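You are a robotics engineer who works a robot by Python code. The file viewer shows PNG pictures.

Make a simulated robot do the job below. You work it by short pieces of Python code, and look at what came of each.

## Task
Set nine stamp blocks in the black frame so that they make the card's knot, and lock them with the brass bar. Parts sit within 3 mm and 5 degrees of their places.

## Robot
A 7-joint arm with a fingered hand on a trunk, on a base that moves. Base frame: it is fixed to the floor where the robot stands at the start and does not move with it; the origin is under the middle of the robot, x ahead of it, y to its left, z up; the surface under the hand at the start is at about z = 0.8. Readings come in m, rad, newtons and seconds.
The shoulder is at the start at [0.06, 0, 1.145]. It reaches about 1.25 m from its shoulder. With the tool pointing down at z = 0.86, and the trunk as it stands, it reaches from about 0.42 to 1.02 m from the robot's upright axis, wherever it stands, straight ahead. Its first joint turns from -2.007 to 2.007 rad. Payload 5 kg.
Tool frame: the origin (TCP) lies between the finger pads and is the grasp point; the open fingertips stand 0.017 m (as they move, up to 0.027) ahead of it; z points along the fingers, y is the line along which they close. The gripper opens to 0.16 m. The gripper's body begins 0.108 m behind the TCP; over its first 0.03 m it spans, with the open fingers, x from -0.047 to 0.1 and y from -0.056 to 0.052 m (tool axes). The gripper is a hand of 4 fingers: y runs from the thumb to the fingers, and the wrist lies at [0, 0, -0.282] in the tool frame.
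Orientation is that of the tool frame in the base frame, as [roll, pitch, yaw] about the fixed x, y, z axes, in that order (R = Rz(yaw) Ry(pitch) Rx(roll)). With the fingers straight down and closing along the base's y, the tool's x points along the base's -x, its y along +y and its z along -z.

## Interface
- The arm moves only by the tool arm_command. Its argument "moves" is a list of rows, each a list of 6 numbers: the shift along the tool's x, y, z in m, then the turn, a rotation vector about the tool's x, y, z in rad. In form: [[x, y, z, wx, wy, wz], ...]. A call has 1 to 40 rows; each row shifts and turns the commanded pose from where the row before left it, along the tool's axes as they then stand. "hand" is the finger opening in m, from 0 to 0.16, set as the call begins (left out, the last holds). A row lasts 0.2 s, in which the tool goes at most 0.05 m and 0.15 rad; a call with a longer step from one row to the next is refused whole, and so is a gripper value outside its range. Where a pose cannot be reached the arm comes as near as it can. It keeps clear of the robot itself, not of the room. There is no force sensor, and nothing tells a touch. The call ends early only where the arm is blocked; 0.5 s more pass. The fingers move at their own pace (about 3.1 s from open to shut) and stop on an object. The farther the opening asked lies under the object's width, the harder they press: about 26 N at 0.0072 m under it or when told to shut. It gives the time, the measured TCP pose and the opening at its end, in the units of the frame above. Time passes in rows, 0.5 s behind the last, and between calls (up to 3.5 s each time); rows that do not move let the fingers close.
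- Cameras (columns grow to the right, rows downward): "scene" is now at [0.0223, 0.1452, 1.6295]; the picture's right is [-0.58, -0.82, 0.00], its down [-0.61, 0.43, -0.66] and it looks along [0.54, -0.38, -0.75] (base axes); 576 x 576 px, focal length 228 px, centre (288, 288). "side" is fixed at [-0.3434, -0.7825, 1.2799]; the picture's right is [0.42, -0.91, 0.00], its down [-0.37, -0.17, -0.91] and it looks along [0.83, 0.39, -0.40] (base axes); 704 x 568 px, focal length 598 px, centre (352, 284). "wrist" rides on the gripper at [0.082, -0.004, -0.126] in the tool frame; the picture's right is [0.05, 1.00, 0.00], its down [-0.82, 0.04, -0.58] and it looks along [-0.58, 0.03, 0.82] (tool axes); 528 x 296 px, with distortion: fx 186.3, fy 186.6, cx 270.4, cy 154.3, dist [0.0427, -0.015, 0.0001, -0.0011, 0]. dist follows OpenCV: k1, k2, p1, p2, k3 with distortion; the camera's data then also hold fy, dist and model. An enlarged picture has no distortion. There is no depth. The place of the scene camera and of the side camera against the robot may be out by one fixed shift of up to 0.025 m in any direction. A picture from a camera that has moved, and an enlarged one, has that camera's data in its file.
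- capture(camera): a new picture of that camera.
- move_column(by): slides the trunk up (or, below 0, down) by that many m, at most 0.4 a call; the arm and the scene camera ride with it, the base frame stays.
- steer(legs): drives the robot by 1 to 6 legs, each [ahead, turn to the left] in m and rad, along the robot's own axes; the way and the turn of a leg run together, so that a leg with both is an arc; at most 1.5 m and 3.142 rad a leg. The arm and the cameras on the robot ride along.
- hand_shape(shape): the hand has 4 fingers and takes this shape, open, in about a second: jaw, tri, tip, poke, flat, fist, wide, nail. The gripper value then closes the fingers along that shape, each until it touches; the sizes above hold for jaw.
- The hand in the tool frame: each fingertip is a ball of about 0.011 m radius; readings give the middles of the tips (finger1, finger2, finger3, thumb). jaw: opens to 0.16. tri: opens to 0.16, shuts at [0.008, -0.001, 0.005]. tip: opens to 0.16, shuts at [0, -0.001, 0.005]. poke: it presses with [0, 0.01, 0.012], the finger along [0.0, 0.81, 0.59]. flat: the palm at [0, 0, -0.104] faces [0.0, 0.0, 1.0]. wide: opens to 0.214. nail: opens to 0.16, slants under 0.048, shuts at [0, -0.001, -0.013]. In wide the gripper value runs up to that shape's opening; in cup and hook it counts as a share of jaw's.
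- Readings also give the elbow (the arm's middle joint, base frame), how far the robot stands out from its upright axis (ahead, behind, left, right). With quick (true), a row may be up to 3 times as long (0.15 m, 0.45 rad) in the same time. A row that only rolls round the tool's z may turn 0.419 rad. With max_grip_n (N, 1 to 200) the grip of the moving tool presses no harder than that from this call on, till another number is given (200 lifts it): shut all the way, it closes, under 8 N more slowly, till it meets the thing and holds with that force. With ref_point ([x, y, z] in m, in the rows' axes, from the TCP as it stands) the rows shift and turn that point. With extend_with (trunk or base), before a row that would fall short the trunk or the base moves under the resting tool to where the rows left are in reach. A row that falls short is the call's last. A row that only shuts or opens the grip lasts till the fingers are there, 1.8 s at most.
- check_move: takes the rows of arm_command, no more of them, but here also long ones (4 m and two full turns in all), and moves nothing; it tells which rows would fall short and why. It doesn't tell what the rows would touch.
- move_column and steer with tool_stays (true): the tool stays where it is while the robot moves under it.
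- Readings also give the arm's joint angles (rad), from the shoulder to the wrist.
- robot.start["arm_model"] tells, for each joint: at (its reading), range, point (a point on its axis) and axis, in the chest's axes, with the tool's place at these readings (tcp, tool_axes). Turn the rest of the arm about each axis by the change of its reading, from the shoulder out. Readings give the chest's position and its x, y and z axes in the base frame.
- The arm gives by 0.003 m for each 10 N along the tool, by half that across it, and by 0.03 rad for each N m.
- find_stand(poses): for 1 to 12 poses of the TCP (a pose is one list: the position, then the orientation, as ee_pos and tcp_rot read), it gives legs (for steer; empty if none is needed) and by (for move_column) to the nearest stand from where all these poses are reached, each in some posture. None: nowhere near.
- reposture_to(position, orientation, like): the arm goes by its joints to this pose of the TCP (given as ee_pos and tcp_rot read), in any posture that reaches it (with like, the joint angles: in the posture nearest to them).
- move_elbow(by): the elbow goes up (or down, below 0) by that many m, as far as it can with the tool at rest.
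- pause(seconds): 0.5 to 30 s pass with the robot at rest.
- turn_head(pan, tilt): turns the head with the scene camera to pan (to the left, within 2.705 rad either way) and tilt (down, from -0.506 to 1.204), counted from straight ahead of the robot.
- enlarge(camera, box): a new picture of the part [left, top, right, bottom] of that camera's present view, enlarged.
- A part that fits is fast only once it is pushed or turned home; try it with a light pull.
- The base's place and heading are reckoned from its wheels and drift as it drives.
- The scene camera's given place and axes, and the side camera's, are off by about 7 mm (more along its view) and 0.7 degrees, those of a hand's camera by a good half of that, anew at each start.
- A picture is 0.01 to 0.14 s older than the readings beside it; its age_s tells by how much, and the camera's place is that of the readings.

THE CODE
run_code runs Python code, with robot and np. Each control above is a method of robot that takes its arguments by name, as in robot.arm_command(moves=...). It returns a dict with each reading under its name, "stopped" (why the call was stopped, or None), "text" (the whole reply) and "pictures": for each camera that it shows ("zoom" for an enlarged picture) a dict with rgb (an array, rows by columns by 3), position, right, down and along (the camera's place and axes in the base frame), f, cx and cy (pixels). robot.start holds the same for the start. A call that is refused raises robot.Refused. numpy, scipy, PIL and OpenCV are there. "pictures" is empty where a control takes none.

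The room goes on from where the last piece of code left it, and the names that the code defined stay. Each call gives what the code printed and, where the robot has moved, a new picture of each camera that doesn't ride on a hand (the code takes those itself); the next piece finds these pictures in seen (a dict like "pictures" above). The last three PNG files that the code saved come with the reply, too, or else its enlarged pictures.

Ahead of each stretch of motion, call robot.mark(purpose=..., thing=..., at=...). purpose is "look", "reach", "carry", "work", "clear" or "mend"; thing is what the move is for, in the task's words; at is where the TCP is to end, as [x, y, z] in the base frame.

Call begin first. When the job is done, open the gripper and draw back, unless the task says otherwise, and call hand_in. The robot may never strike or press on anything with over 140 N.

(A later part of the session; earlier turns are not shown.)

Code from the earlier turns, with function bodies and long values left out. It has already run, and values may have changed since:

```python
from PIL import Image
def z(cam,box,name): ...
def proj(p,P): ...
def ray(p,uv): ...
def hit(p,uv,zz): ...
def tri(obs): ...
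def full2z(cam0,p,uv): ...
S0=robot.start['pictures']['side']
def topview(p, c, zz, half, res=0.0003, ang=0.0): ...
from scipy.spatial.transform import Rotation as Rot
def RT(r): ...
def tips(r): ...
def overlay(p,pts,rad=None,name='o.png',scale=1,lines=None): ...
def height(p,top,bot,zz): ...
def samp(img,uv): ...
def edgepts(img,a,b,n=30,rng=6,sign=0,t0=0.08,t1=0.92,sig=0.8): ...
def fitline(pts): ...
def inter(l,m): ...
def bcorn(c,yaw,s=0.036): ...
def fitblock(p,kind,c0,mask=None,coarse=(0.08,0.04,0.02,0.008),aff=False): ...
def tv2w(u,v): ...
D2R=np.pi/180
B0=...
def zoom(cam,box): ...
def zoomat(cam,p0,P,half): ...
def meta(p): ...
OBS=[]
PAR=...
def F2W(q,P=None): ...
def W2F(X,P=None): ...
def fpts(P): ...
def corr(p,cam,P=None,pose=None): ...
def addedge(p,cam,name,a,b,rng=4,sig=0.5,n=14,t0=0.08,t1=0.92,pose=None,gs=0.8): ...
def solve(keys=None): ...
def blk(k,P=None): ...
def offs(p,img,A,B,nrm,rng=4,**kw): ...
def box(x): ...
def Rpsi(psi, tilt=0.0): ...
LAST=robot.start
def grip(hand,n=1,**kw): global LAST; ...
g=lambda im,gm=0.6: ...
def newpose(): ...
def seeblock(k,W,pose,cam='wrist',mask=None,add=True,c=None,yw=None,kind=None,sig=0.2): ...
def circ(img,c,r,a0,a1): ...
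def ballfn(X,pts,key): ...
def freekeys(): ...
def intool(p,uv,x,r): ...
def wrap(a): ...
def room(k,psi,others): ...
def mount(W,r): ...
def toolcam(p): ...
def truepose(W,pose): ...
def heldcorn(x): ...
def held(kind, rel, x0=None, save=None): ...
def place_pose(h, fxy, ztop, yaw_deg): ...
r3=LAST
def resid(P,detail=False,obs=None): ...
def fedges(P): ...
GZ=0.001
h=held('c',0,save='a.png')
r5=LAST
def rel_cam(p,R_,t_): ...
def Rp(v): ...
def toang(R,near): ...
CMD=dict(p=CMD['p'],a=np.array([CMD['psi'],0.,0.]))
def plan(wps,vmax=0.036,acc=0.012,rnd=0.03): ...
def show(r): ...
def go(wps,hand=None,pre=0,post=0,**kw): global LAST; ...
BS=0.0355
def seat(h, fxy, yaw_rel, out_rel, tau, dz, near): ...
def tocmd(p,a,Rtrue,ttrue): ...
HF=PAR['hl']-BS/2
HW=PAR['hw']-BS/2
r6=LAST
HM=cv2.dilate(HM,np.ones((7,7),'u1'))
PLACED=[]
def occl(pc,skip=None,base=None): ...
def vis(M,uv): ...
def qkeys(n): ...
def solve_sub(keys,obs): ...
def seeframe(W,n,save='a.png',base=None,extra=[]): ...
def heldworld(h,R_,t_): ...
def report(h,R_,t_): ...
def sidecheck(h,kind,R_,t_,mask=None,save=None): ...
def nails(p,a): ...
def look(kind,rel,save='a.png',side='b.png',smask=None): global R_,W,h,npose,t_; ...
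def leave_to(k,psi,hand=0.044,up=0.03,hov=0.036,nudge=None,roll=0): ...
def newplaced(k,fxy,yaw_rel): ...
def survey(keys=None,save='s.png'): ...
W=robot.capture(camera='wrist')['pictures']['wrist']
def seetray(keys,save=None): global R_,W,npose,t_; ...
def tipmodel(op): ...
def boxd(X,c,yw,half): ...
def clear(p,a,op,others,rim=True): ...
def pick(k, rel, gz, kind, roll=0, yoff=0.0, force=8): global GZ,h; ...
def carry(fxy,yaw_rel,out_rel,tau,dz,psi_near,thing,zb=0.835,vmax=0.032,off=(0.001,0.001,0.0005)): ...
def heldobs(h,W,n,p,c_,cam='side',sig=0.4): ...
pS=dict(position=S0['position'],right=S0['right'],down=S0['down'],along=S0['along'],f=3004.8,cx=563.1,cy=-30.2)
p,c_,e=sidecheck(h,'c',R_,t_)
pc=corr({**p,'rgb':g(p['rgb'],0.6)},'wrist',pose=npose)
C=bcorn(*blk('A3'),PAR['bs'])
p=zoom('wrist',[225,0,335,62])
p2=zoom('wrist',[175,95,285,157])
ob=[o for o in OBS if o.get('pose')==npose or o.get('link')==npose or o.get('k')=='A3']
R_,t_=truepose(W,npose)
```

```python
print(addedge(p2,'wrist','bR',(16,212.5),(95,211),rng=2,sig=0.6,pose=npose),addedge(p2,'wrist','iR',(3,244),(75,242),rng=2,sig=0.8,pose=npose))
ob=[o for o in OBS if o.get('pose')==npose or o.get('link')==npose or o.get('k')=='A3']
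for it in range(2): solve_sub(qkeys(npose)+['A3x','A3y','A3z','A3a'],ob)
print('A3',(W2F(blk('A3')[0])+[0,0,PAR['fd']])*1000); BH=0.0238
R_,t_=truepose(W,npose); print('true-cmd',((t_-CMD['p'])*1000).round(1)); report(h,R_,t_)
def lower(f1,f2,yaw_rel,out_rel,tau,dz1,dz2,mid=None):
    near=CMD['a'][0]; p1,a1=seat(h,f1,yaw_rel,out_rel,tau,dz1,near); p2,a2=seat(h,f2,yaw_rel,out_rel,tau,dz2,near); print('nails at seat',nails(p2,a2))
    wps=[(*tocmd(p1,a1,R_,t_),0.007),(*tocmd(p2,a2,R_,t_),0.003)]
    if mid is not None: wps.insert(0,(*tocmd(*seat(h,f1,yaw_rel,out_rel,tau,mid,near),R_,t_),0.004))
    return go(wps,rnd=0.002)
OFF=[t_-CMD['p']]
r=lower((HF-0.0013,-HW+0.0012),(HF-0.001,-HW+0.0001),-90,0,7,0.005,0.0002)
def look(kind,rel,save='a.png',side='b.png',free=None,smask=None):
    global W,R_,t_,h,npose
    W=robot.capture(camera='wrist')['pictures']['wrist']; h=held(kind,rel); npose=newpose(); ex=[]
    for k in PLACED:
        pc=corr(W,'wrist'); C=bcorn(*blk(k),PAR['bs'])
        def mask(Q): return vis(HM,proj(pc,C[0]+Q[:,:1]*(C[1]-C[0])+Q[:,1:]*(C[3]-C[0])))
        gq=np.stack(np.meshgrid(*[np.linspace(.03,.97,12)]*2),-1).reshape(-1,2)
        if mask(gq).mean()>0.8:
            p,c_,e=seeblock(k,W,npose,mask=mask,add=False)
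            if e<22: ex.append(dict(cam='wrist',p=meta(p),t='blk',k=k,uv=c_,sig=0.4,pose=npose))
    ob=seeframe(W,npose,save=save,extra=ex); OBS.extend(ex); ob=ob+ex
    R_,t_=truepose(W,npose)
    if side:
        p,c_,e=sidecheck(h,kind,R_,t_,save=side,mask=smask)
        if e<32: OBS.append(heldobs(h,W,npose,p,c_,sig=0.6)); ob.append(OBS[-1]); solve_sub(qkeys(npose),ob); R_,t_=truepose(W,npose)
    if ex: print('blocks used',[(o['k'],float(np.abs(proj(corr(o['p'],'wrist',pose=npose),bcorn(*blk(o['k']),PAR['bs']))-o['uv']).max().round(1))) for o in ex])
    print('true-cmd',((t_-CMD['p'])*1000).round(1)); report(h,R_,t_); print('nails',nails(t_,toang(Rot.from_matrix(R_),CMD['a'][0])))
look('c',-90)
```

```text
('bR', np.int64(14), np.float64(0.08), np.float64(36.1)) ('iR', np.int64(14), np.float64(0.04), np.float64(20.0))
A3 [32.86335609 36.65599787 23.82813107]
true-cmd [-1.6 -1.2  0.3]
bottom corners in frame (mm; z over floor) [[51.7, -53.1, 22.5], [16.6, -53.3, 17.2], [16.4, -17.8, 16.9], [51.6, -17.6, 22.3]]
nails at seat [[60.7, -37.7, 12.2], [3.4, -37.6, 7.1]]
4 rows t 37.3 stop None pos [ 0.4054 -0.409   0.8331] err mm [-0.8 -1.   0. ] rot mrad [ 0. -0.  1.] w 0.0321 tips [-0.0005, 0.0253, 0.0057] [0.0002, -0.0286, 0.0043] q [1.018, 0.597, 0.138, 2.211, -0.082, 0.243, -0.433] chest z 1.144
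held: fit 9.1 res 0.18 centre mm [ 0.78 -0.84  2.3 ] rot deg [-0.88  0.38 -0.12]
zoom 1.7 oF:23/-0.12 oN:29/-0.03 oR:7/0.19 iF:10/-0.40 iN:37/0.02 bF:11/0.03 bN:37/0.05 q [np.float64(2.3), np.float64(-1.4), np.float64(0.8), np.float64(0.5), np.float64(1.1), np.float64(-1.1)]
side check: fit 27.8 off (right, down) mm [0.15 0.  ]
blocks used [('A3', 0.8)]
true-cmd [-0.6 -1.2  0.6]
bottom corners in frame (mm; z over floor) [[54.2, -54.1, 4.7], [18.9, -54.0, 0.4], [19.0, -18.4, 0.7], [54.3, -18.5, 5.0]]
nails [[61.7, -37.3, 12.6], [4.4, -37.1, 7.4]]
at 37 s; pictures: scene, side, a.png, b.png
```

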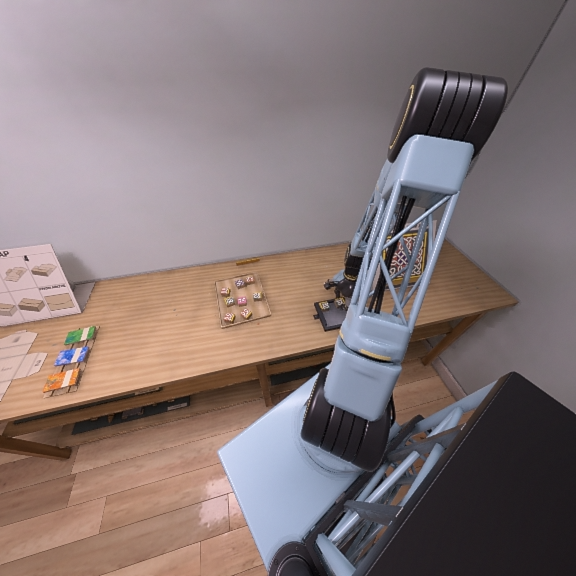

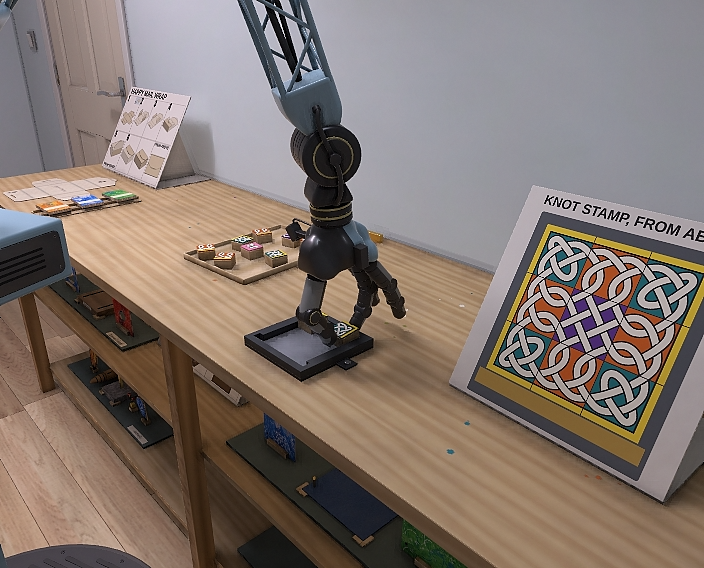

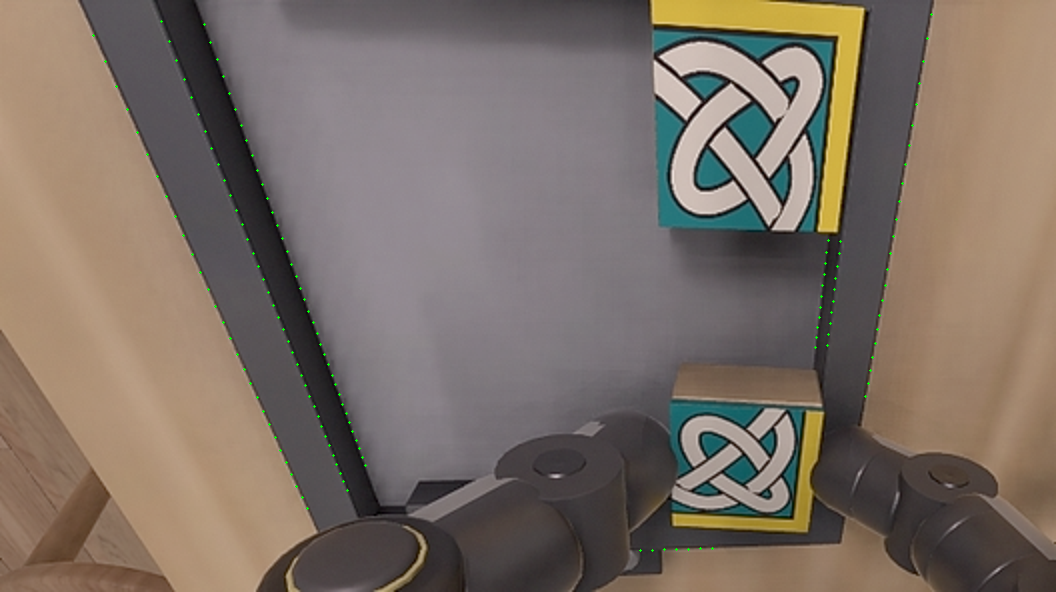

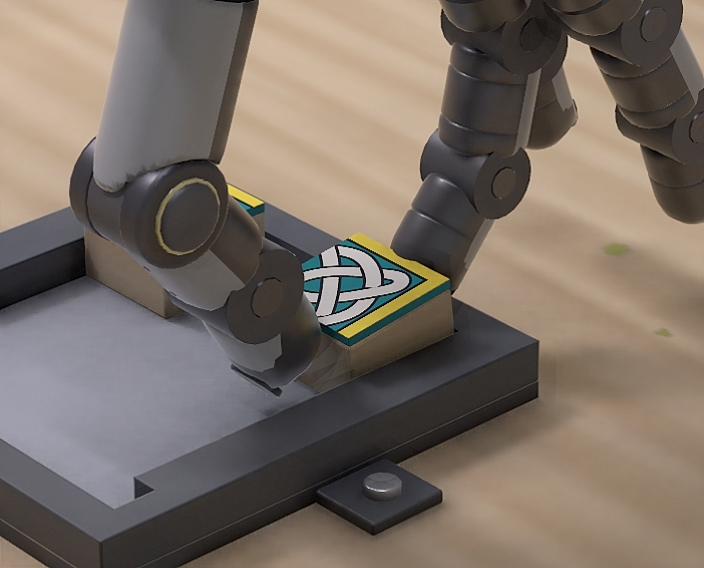

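```python
def nudgevec(out_rel,face,op,over=0.0007,rise=0.001):
    # face: frame coordinate (along the outward direction) that the block's inner face should reach
    phi=np.degrees(PAR['fyaw']); o=np.array([np.cos((phi+out_rel)*D2R),np.sin((phi+out_rel)*D2R),0]); d=op/2-0.0008
    c,rr=(np.array([0,-d-0.0004-0.013,0.0043]),0.013) if R_[:,1]@o>0 else (np.array([0,d-0.0005+0.011,0.0058]),0.011)
    X=t_+R_@c; s=(X-F2W([0,0,0]))@o+rr; n=face+over-s; print('nudge mm',round(n*1000,1),'tip height',round((W2F(X)[2]+PAR['fd'])*1000,1)); return o*n+[0,0,rise]
def survey(keys=None,save='s.png'):
    p=zoom('side',[244,288,378,396]); pc=corr(p,'side'); mp=meta(p)
    for k in keys or PLACED:
        zt=PAR['fz']-PAR['fd']+0.02383
        c_,e=fitblock(p,B0[k[0]][0],proj(pc,bcorn(*blk(k),PAR['bs'])),aff=True,coarse=(0.05,0.025,0.01)); X=hit(pc,c_,zt)
        U=(X[0]+X[1]-X[2]-X[3]);V=(X[0]+X[3]-X[1]-X[2]); U=U+np.array([V[1],-V[0],0]); yw=np.arctan2(U[1],U[0]); c=X.mean(0)
        print(k,'fit',round(e,1),'frame mm',(W2F(c)[:2]*1000).round(2),'yaw',round(wrap(np.degrees(yw-PAR['fyaw'])),2),'sides',(np.linalg.norm(X-np.roll(X,1,0),axis=1)[:2]*1000).round(1))
        if e<25: PAR.update({k+'x':c[0],k+'y':c[1],k+'z':zt,k+'a':yw})
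    Image.fromarray(g(p['rgb'],0.8)).save(save)
robot.mark(purpose='reach',thing='orange edge stamp block',at=[float(x) for x in blk('B')[0]])
r=leave_to('B',wrap(np.degrees(blk('B')[1])+180),nudge=nudgevec(0,PAR['hl']-BS,0.044))
newplaced('F3',(0.0365,-0.0363),-90); survey()
seetray('BC',save='a.png')
```

```text
nudge mm 6.3 tip height 20.7
21 rows t 42.7 stop None pos [ 0.7656 -0.0257  0.8622] err mm [-0.4 -0.1 -1.7] rot mrad [ 5. -1.  2.] w 0.0424 tips [-0.0006, 0.0323, 0.0065] [0.0003, -0.0349, 0.0044] q [0.312, 0.813, 0.393, 1.679, -0.433, 0.738, -0.614] chest z 1.1448
A3 fit 8.1 frame mm [32.89 36.67] yaw -0.01 sides [35.6 35.6]
F3 fit 6.8 frame mm [ 36.52 -35.52] yaw -89.81 sides [35.6 35.6]
B 15.2; C 6.3; res [np.float64(0.4), np.float64(0.2)] true-cmd [-0.5 -0.8 -1.6]
at 43 s; pictures: scene, side, s.png, a.png
```

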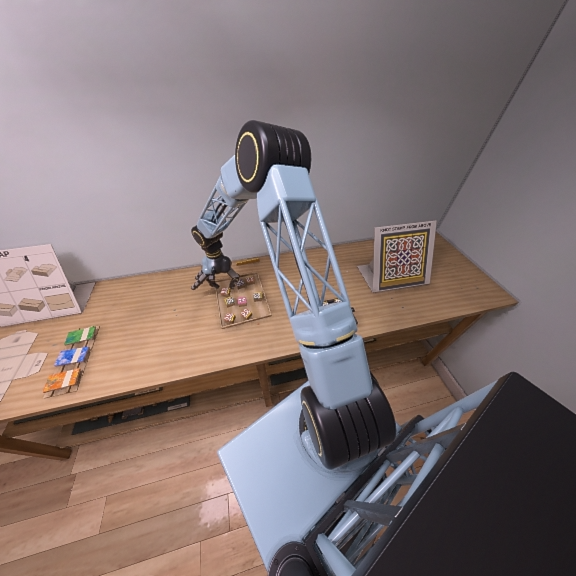

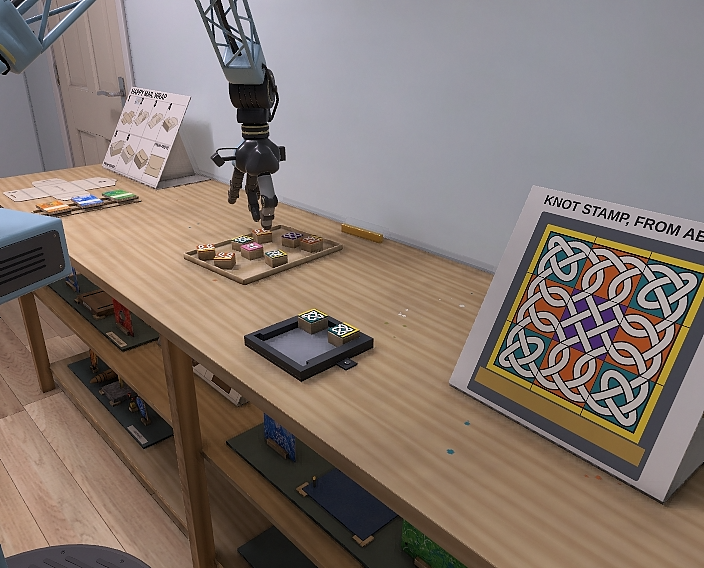

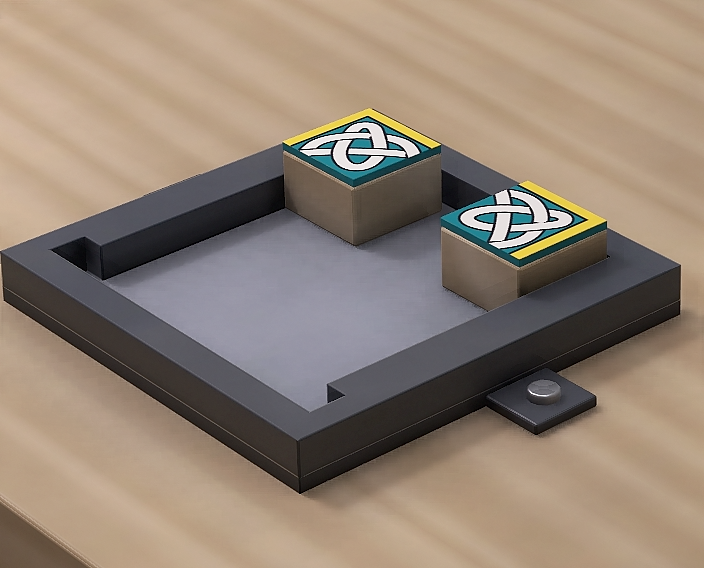

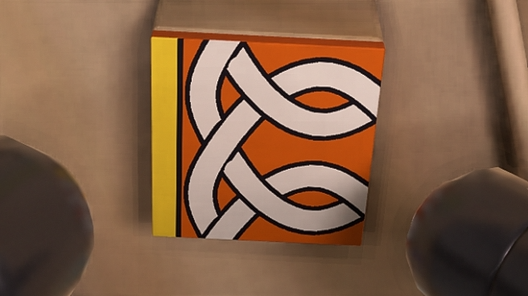

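```python
if pick('B',180,0.0016,'e'):
    r=carry((-0.0015,-HW+0.002),-90,-90,8,0.0238+0.004,68,'orange edge stamp block',off=(0.001,0.001,0))
    look('e',180)
```

```text
4 rows t 44.0 stop None pos [ 0.7665 -0.024   0.8323] err mm [0.  0.8 1.2] rot mrad [ 2. -1.  3.] w 0.0424 tips [-0.0006, 0.0323, 0.0065] [0.0003, -0.0349, 0.0044] q [0.304, 0.859, 0.379, 1.672, -0.443, 0.698, -0.614] chest z 1.1448
held: fit 18.4 res 0.36 centre mm [ 0.83 -0.61  3.38] rot deg [ 0.08 -0.01  0.21]
NOT CLOSING
at 44 s; pictures: scene, side, 149_zoom.png
```

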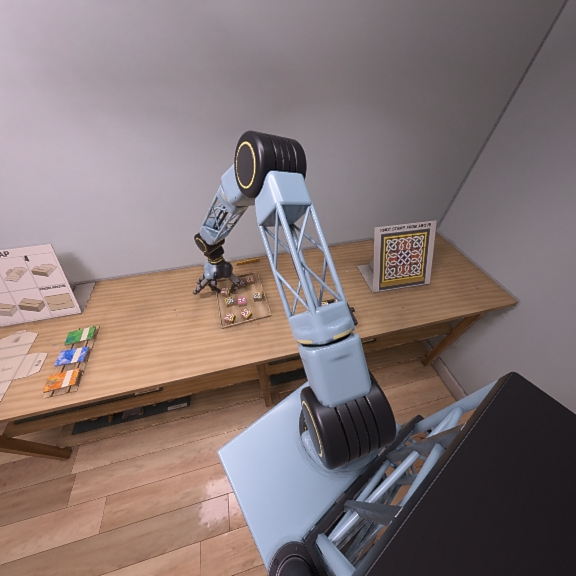

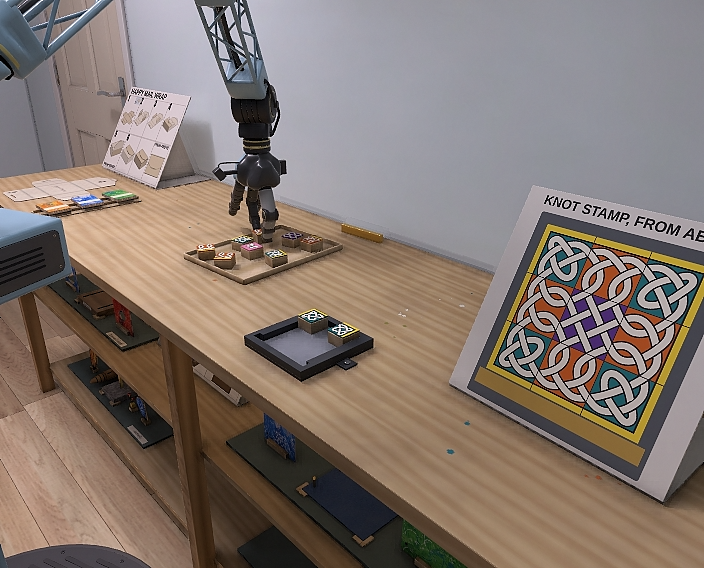

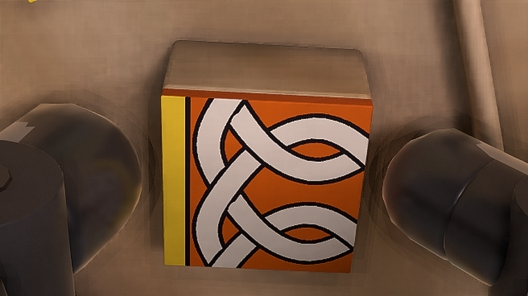

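```python
def pick(k,rel,gz,kind,roll=0,yoff=0.0,force=8,again=False):
    global h,GZ
    GZ=gz
    if not again:
        c,yw=blk(k); psi=CMD['a'][0]+wrap(np.degrees(yw)-rel-CMD['a'][0]); a=np.array([psi,0,roll])
        p=c-Rp(a).apply([0,yoff,gz]); e=t_-CMD['p']; p=p-[0.7*e[0],0.7*e[1],0.0003]
        go([(p+[0,0,0.02],a,0.014),(p,a,0.009)],rnd=0.008)
        h=held(kind,rel)
    if abs(h[0])>0.003 or abs(h[1]-yoff)>0.0025 or not(-0.0015<h[2]-gz<0.0009):
        d=h[:3]-[0,yoff,gz]
        if np.linalg.norm(d)>0.006: print('NOT CLOSING'); return False
        go([(CMD['p']+Rp(CMD['a']).apply(d),CMD['a'],0.004)]); h=held(kind,rel)
        if not(-0.0015<h[2]-gz<0.0009): print('NOT CLOSING'); return False
    grip(0.0,max_grip_n=force); h=held(kind,rel,save='a.png'); return h[2]<0.003
if pick('B',180,0.0016,'e',again=True):
    r=carry((-0.0015,-HW+0.002),-90,-90,8,0.0238+0.004,68,'orange edge stamp block',off=(0.001,0.001,0))
    look('e',180)
```

```text
1 rows t 44.4 stop None pos [ 0.7657 -0.0254  0.8291] err mm [ 0.2 -0.7 -0.2] rot mrad [-0. -2.  3.] w 0.0424 tips [-0.0006, 0.0323, 0.0065] [0.0003, -0.0349, 0.0044] q [0.304, 0.859, 0.377, 1.677, -0.445, 0.691, -0.613] chest z 1.1448
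held: fit 19.8 res 0.43 centre mm [-0.01  0.45  0.97] rot deg [ 0.12 -0.04  0.2 ]
t 45.7 stop None pos [ 0.7657 -0.0254  0.8291] err mm [ 0.2 -0.7 -0.2] rot mrad [ 2. -2.  3.] w 0.0317 tips [-0.0002, 0.0251, 0.0059] [-0.0002, -0.0295, 0.0032] q [0.304, 0.86, 0.377, 1.676, -0.445, 0.693, -0.613] chest z 1.1448
held: fit 19.2 res 0.35 centre mm [ 0.04 -0.92  0.49] rot deg [0.61 0.01 0.22]
23 rows t 50.5 stop None pos [ 0.3766 -0.3878  0.8591] err mm [ 0.5  0.5 -0.1] rot mrad [1. 1. 0.] w 0.0312 tips [-0.0002, 0.0251, 0.0059] [-0.0002, -0.0295, 0.0032] q [1.049, 0.538, 0.26, 2.271, -0.723, 0.384, -1.332] chest z 1.145
held: fit 14.2 res 0.03 centre mm [-0.26 -1.    0.68] rot deg [ 0.56 -0.08  0.17]
zoom 1.7 oF:14/0.14 oN:38/-0.65 oL:20/-0.05 oR:21/-0.14 iF:11/0.10 iL:23/0.35 iR:13/-0.22 iN:38/0.56 bL:23/-0.21 bR:15/0.14 q [np.float64(-0.4), np.float64(0.7), np.float64(-0.3), np.float64(-1.2), np.float64(-2.5), np.float64(-0.2)]
side check: fit 36.2 off (right, down) mm [ 0.22 -0.43]
true-cmd [-0.7 -0.4 -0.6]
bottom corners in frame (mm; z over floor) [[16.7, -51.8, 32.0], [-18.9, -51.8, 31.9], [-18.8, -16.6, 27.0], [16.7, -16.6, 27.1]]
nails [[-1.4, -7.0, 31.5], [-1.3, -63.9, 39.9]]
at 51 s; pictures: scene, side, a.png, b.png
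```

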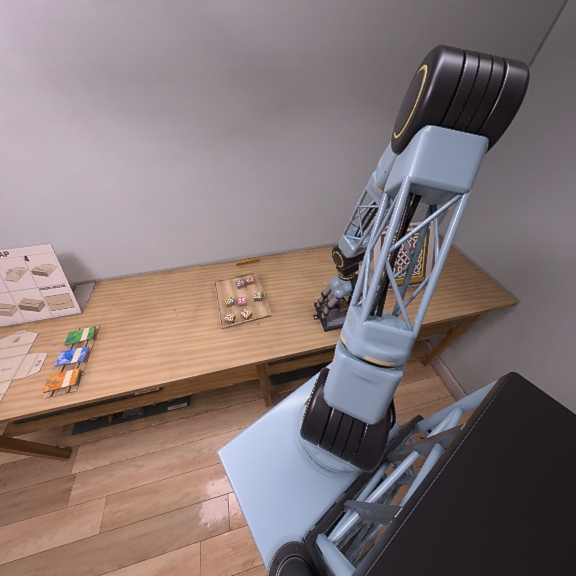

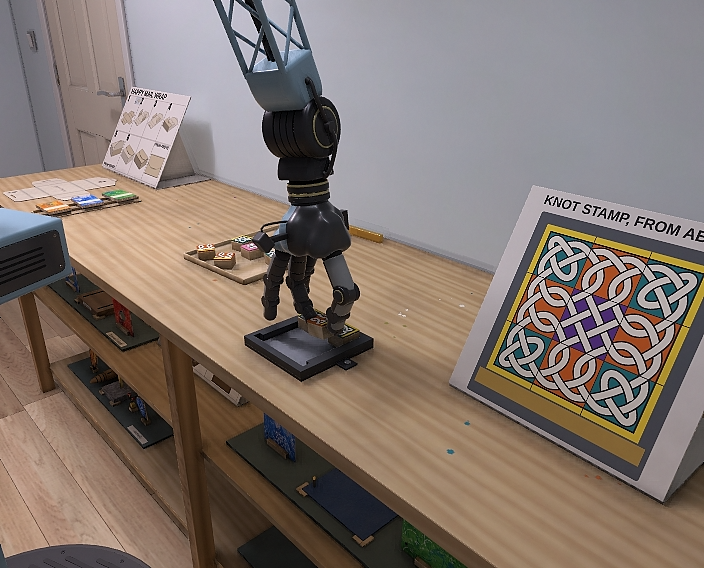

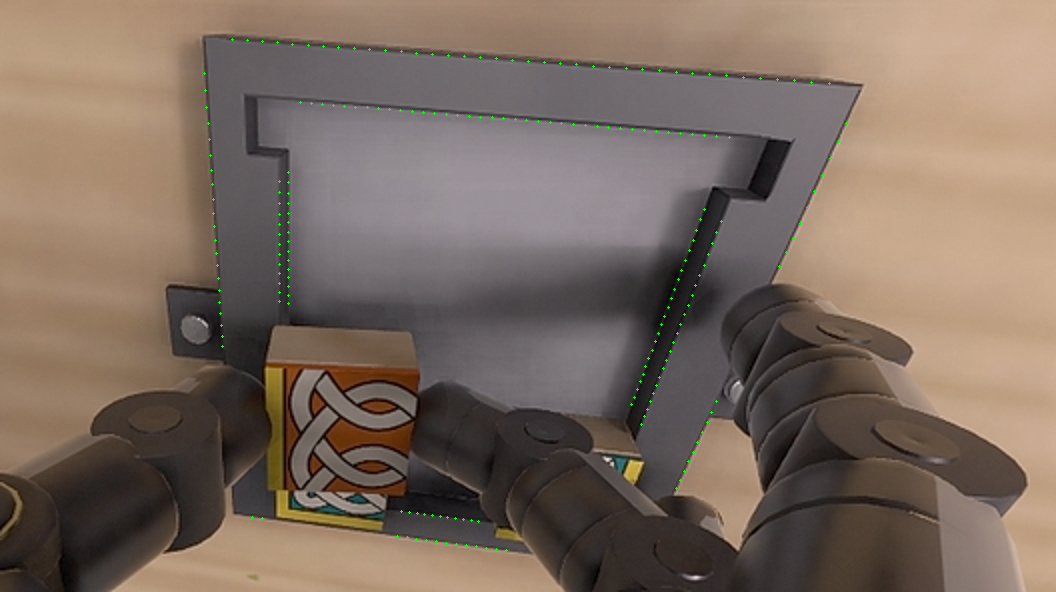

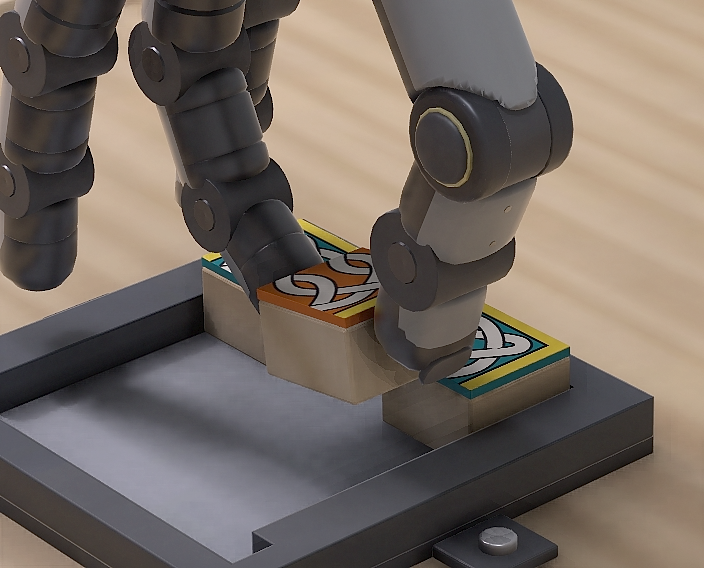

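```python
r=lower((-0.0008,-HW+0.0015),(0.0005,-HW+0.0012),-90,-90,7.5,0.005,0.0002)
look('e',180)
print((W2F(tips(LAST))+[0,0,PAR['fd']]).round(4))
```

```text
nails at seat [[0.1, -8.3, 4.7], [0.3, -65.3, 12.7]]
5 rows t 51.8 stop None pos [ 0.3768 -0.3907  0.8377] err mm [-0.3 -0.3  5.4] rot mrad [-35.  -5.  -0.] w 0.0312 tips [-0.0002, 0.0251, 0.0059] [-0.0002, -0.0295, 0.0032] q [1.089, 0.59, 0.281, 2.253, -0.714, 0.358, -1.367] chest z 1.1451
held: fit 12.0 res 0.11 centre mm [-0.1  -1.03  0.54] rot deg [0.62 0.25 0.38]
zoom 1.6 oF:14/0.14 oN:38/0.20 oL:14/-0.11 oR:19/0.05 iF:12/0.08 iL:17/0.08 iR:10/-0.26 iN:38/-0.25 bF:11/-0.56 bL:23/-0.17 bR:12/0.29 q [np.float64(2.1), np.float64(-0.5), np.float64(-0.9), np.float64(0.1), np.float64(1.5), np.float64(-0.6)]
side check: fit 34.8 off (right, down) mm [-0.34 -0.4 ]
true-cmd [-0.2 -0.4  4.7]
bottom corners in frame (mm; z over floor) [[18.5, -52.2, 9.5], [-17.0, -52.1, 9.5], [-17.0, -16.7, 6.1], [18.6, -16.8, 6.0]]
nails [[0.6, -7.3, 10.8], [1.0, -64.5, 16.7]]
[[-0.0298  0.0634  0.0207]
 [ 0.0007 -0.0066  0.0247]
 [ 0.0297  0.0648  0.0206]
 [ 0.0009 -0.0608  0.032 ]]
at 52 s; pictures: scene, side, a.png, b.png
```

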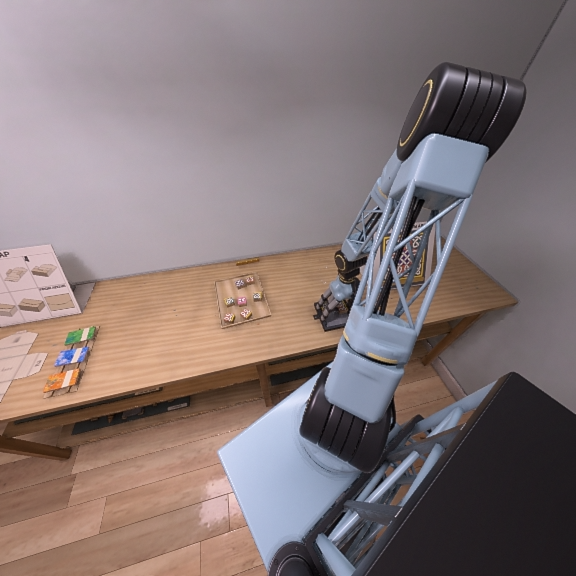

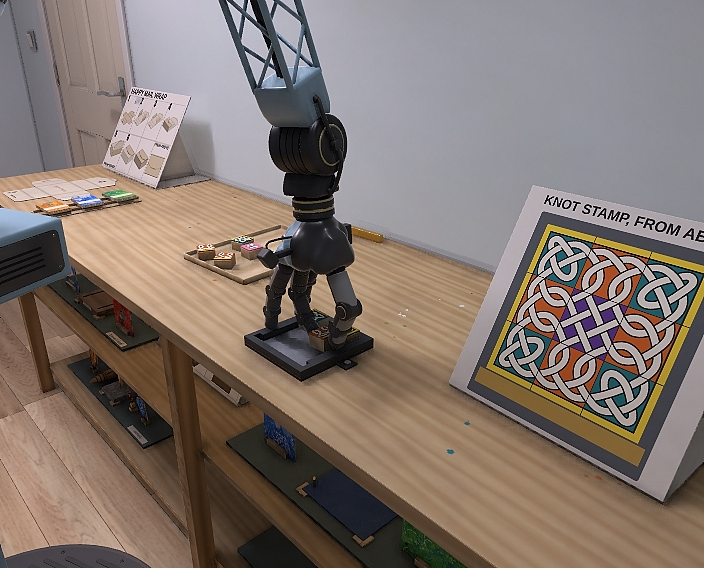

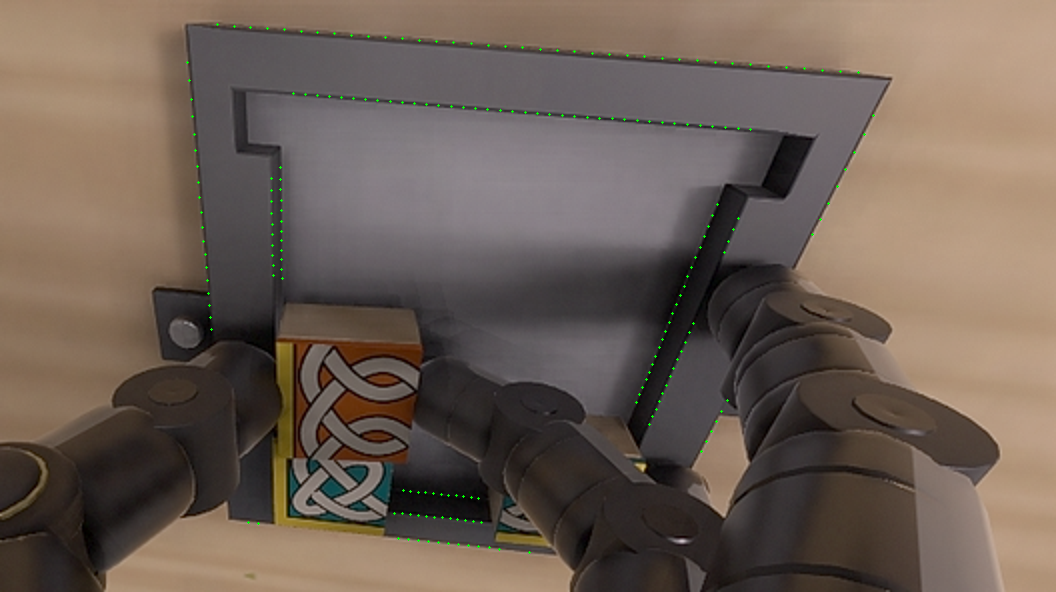

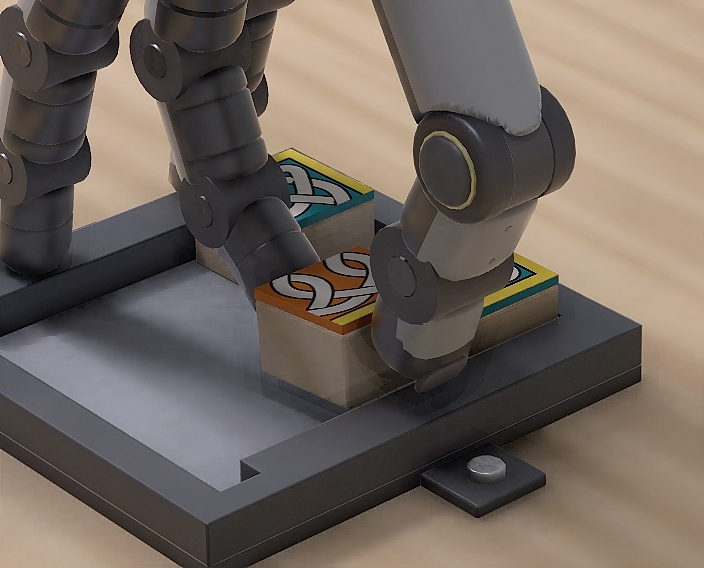

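```python
print(LAST['fingertips'])
def lows(p,a,ft):
    q=np.array(ft); P_=np.array([q[0]+[0,0,0.012],q[2]+[0,0,0.012],[0,0.0255,0.019],[0,-0.033,0.0178]])
    return ((W2F(p+Rp(a).apply(P_))+[0,0,PAR['fd']])*1000).round(1).tolist()
for tau,dz in((3,0.0033),(3.5,0.003),(4,0.0027)):
    p2,a2=seat(h,(0.0005,-HW+0.0009),-90,-90,tau,dz,68); print(tau,lows(p2,a2,LAST['fingertips']))
```

```text
[[0.03, 0.0953, 0.0038], [-0.0002, 0.0251, 0.0059], [-0.0295, 0.0965, 0.0039], [-0.0002, -0.0295, 0.0032]]
3 [[-30.2, 60.7, 8.6], [29.3, 62.3, 8.7], [0.3, -9.0, 8.4], [0.7, -67.4, 12.1]]
3.5 [[-30.2, 60.7, 7.6], [29.3, 62.3, 7.7], [0.3, -8.9, 8.1], [0.7, -67.3, 12.2]]
4 [[-30.2, 60.8, 6.7], [29.3, 62.4, 6.7], [0.3, -8.9, 7.7], [0.7, -67.2, 12.3]]
at 52 s; pictures: none, as the robot has not moved
```

```python
print(r3['fingertips'],r5['fingertips'],r6['fingertips'])
p2,a2=seat(h,(0.0003,-0.0322),-90,-90,0.8,0.0058,68); print(lows(p2,a2,LAST['fingertips']))
robot.mark(purpose='mend',thing='orange edge stamp block (idle fingers rest on the frame)',at=[float(x) for x in p2])
r=go([(p2+[0.0005,0.0004,0.0003],a2,0.008)],post=1)
look('e',180)
print((W2F(tips(LAST))+[0,0,PAR['fd']]).round(4))
```

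```text
[[0.0298, 0.122, -0.0114], [0.0009, 0.0074, 0.0059], [-0.0298, 0.1216, -0.013], [0.0, -0.0122, 0.0039]] [[0.0301, 0.094, 0.0047], [0.0, 0.0255, 0.0057], [-0.0305, 0.1068, -0.0008], [-0.0002, -0.0281, 0.0043]] [[0.0301, 0.094, 0.0047], [0.0, 0.0255, 0.0057], [-0.0305, 0.1068, -0.0008], [-0.0002, -0.0281, 0.0043]]
[[-30.4, 64.2, 14.2], [29.1, 65.8, 14.3], [0.1, -5.4, 11.3], [0.5, -63.9, 12.7]]
6 rows t 53.3 stop None pos [ 0.3762 -0.3899  0.8358] err mm [-0.8  0.   0.1] rot mrad [ 2. -3.  3.] w 0.0313 tips [-0.0002, 0.0251, 0.0059] [-0.0002, -0.0295, 0.0032] q [1.229, 0.618, 0.396, 2.231, -0.634, 0.391, -1.492] chest z 1.1449
held: fit 12.6 res 0.07 centre mm [-0.03 -0.94  0.51] rot deg [0.65 1.4  0.34]
zoom 1.6 oF:16/0.13 oN:38/-0.67 oL:16/-0.03 oR:19/-0.07 iF:11/0.25 iL:23/0.19 iR:15/-0.18 iN:38/0.59 bF:10/-0.12 bL:23/0.15 q [np.float64(-0.1), np.float64(0.6), np.float64(0.4), np.float64(-4.2), np.float64(-2.3), np.float64(-1.2)]
side check: fit 33.6 off (right, down) mm [ 0.37 -0.04]
true-cmd [-0.6 -1.   0.9]
bottom corners in frame (mm; z over floor) [[17.9, -50.7, 7.4], [-17.7, -50.7, 7.9], [-17.7, -15.1, 7.1], [17.9, -15.2, 6.6]]
nails [[0.5, -6.2, 12.2], [0.7, -63.6, 13.9]]
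[[-0.0304  0.0643  0.0258]
 [-0.0001 -0.0055  0.0247]
 [ 0.0296  0.0648  0.0252]
 [ 0.0001 -0.0601  0.0277]]
at 53 s; pictures: scene, side, a.png, b.png
```

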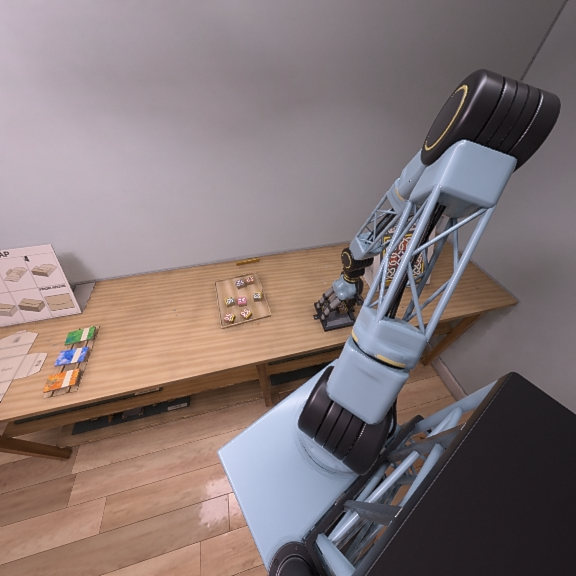

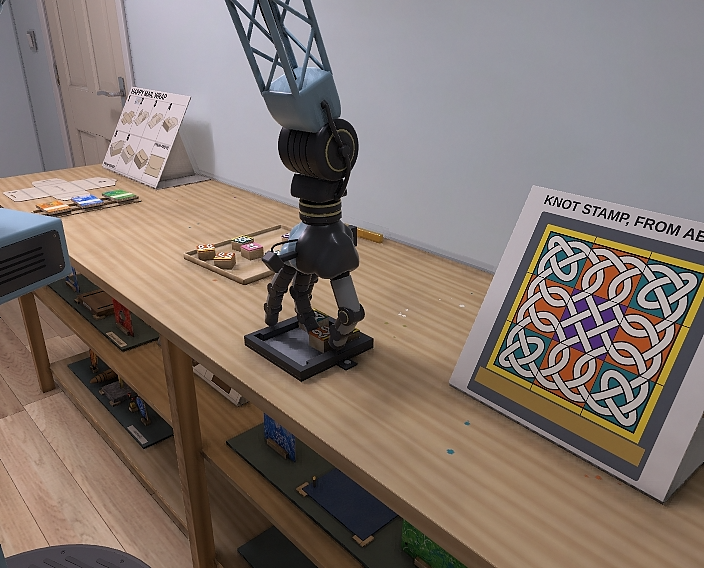

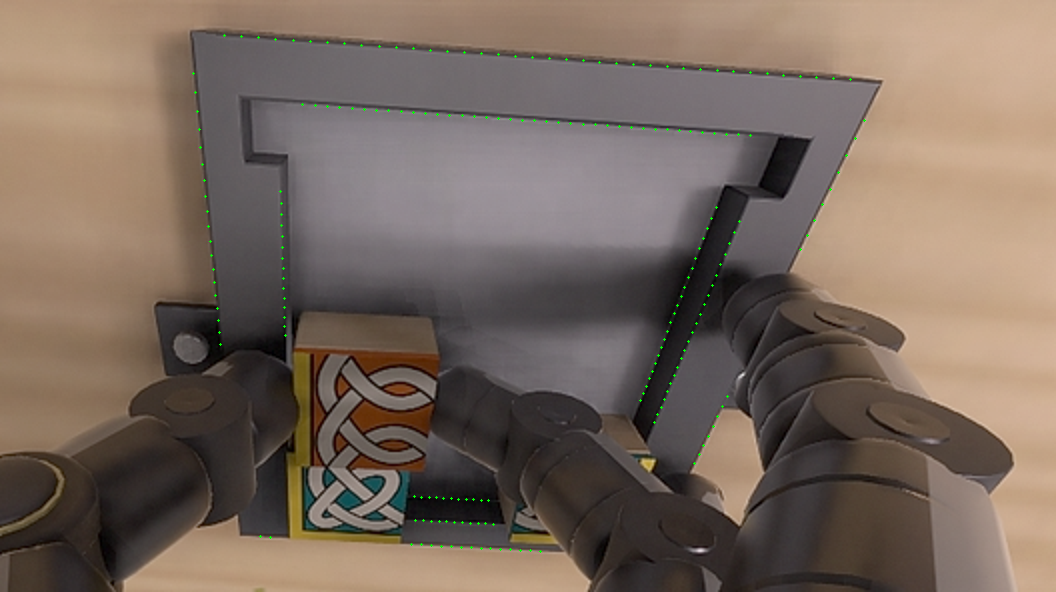

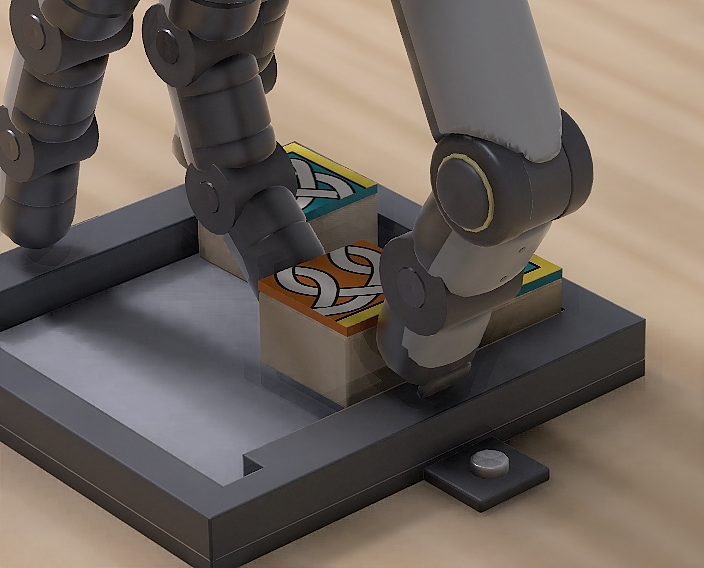

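```python
def rows_to(p,a):
    row=[float(x) for x in np.r_[Rp(CMD['a']).inv().apply(p-CMD['p']),(Rp(CMD['a']).inv()*Rp(a)).as_rotvec()]]; CMD.update(p=np.array(p,float),a=np.array(a,float)); return row
def fvec(v,u,z=0): return F2W([v,u,z])-F2W([0,0,0])
def leave_to(k,psi,steps,hand=0.044,pre=3,hov=0.036,tg=None,tilt=0):
    # steps: small world offsets from the present pose, one row each, before rising
    global LAST
    p0=CMD['p'].copy(); a0=CMD['a'].copy(); rows=[[0.]*6]*pre+[rows_to(p0+s,a0) for s in steps]
    p0=CMD['p'].copy(); tg=blk(k)[0]+[0,0,hov] if tg is None else tg; a1=np.array([psi,tilt,0]); top=max(0.876,tg[2]+0.012)
    r2,Z=plan([(np.r_[p0[:2],top],a0,0.02,0.016),(np.r_[p0[:2]+0.8*(tg-p0)[:2],top],a0+(a1-a0)*0.85,None,0.05),(tg,a1,None)],vmax=0.046,acc=0.014)
    rows=rows+r2+[[0.]*6]; CMD.update(p=Z[-1,:3].copy(),a=Z[-1,3:].copy())
    LAST=robot.arm_command(moves=rows,hand=hand); print(len(rows),'rows',end=' '); show(LAST); return LAST
nv=nudgevec(-90,PAR['hw']-BS,0.044,over=0.0004,rise=0); bk=fvec(0,0.003)
steps=[nv*0.65,nv,nv,nv+bk+fvec(0.006,0),nv+bk+fvec(0.022,0),nv+bk+fvec(0.034,0),nv+bk*0.5+fvec(0.036,0),nv+fvec(0.036,0),nv+fvec(0.036,0),nv+bk*0.7+fvec(0.036,0,0.001)]
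robot.mark(purpose='work',thing='push the right-side stamp blocks against the frame, then on to the next',at=[float(x) for x in blk('H')[0]])
r=leave_to('H',np.degrees(blk('H')[1]),steps,pre=4)
newplaced('B3',(0.0003,-0.0366),-90); survey()
seetray('HP',save='a.png')
```

```text
nudge mm 8.7 tip height 25.4
31 rows t 60.6 stop None pos [ 0.765  -0.1547  0.8642] err mm [-1.3  1.1  0.3] rot mrad [ 1. -7.  1.] w 0.0439 tips [0.0002, 0.033, 0.0064] [0.0007, -0.0352, 0.0037] q [0.283, 0.796, 0.098, 1.632, -0.113, 0.719, 0.199] chest z 1.1448
A3 fit 8.1 frame mm [32.94 34.84] yaw 1.09 sides [35.5 35.5]
F3 fit 7.1 frame mm [ 36.65 -35.33] yaw -89.96 sides [35.6 35.6]
B3 fit 5.2 frame mm [  0.49 -35.21] yaw -89.73 sides [35.6 35.6]
H 6.9; P 4.0; res [np.float64(0.2), np.float64(0.1)] true-cmd [-2.4  0.7  0.5]
at 61 s; pictures: scene, side, s.png, a.png
```

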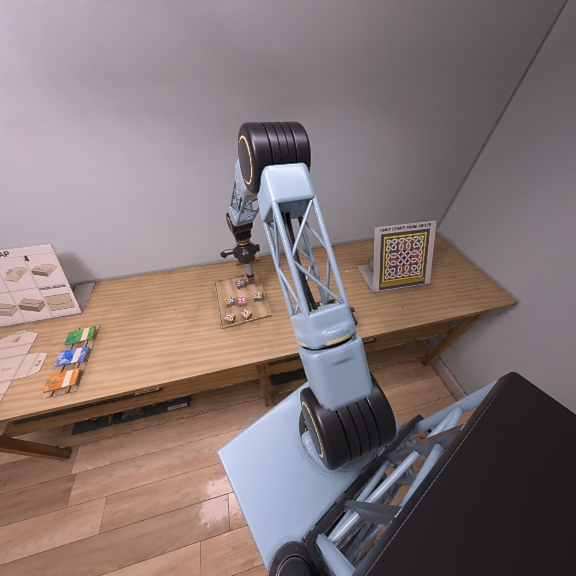

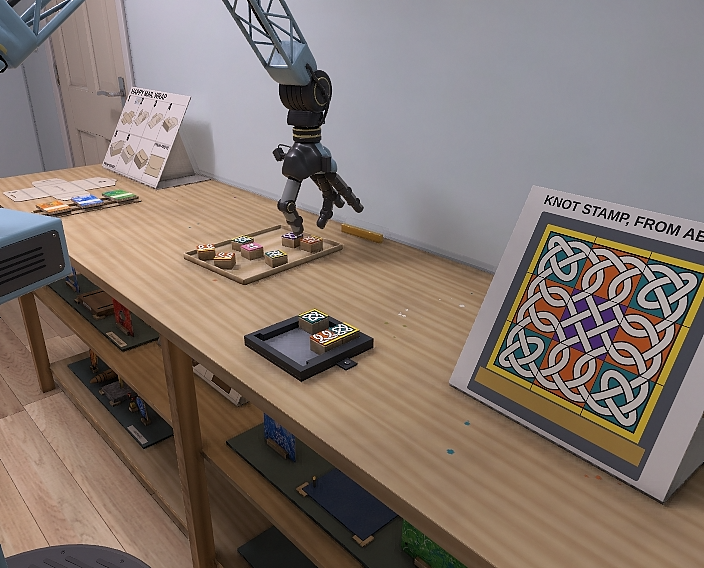

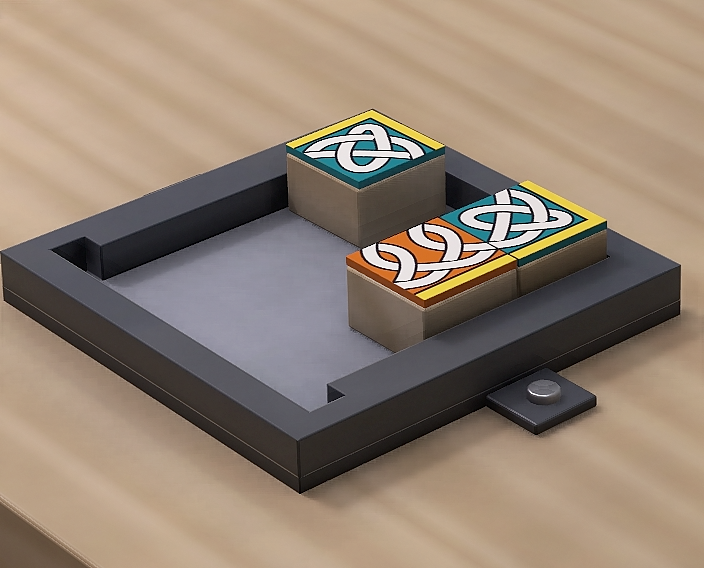

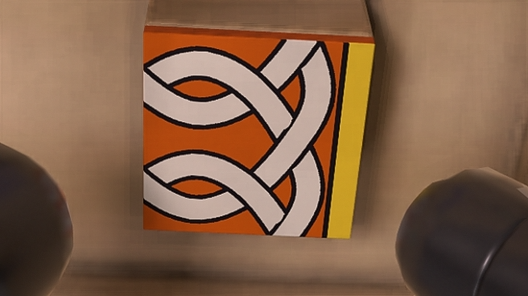

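```python
p=zoom('scene',[305,285,360,340]); Image.fromarray(g(p['rgb'],0.7)).save('a.png')
p=zoomat('wrist',{**corr(W,'wrist',pose=npose),'rgb':W['rgb']},F2W([0,0,0]),55); Image.fromarray(g(p['rgb'],0.7)).resize((1056,592),Image.BICUBIC).save('b.png')
p=zoom('side',[305,312,375,368]); pc=corr({**p,'rgb':g(p['rgb'],0.6)},'side')
L=[]
for k in('F3','B3'):
    C=bcorn(*blk(k),PAR['bs']); L+=[np.vstack([C,C[:1]])-[0,0,BH-PAR['fd']]]
overlay(pc,[],name='c.png',scale=2,lines=L)
```

```text
at 61 s; pictures: a.png, b.png, c.png
```

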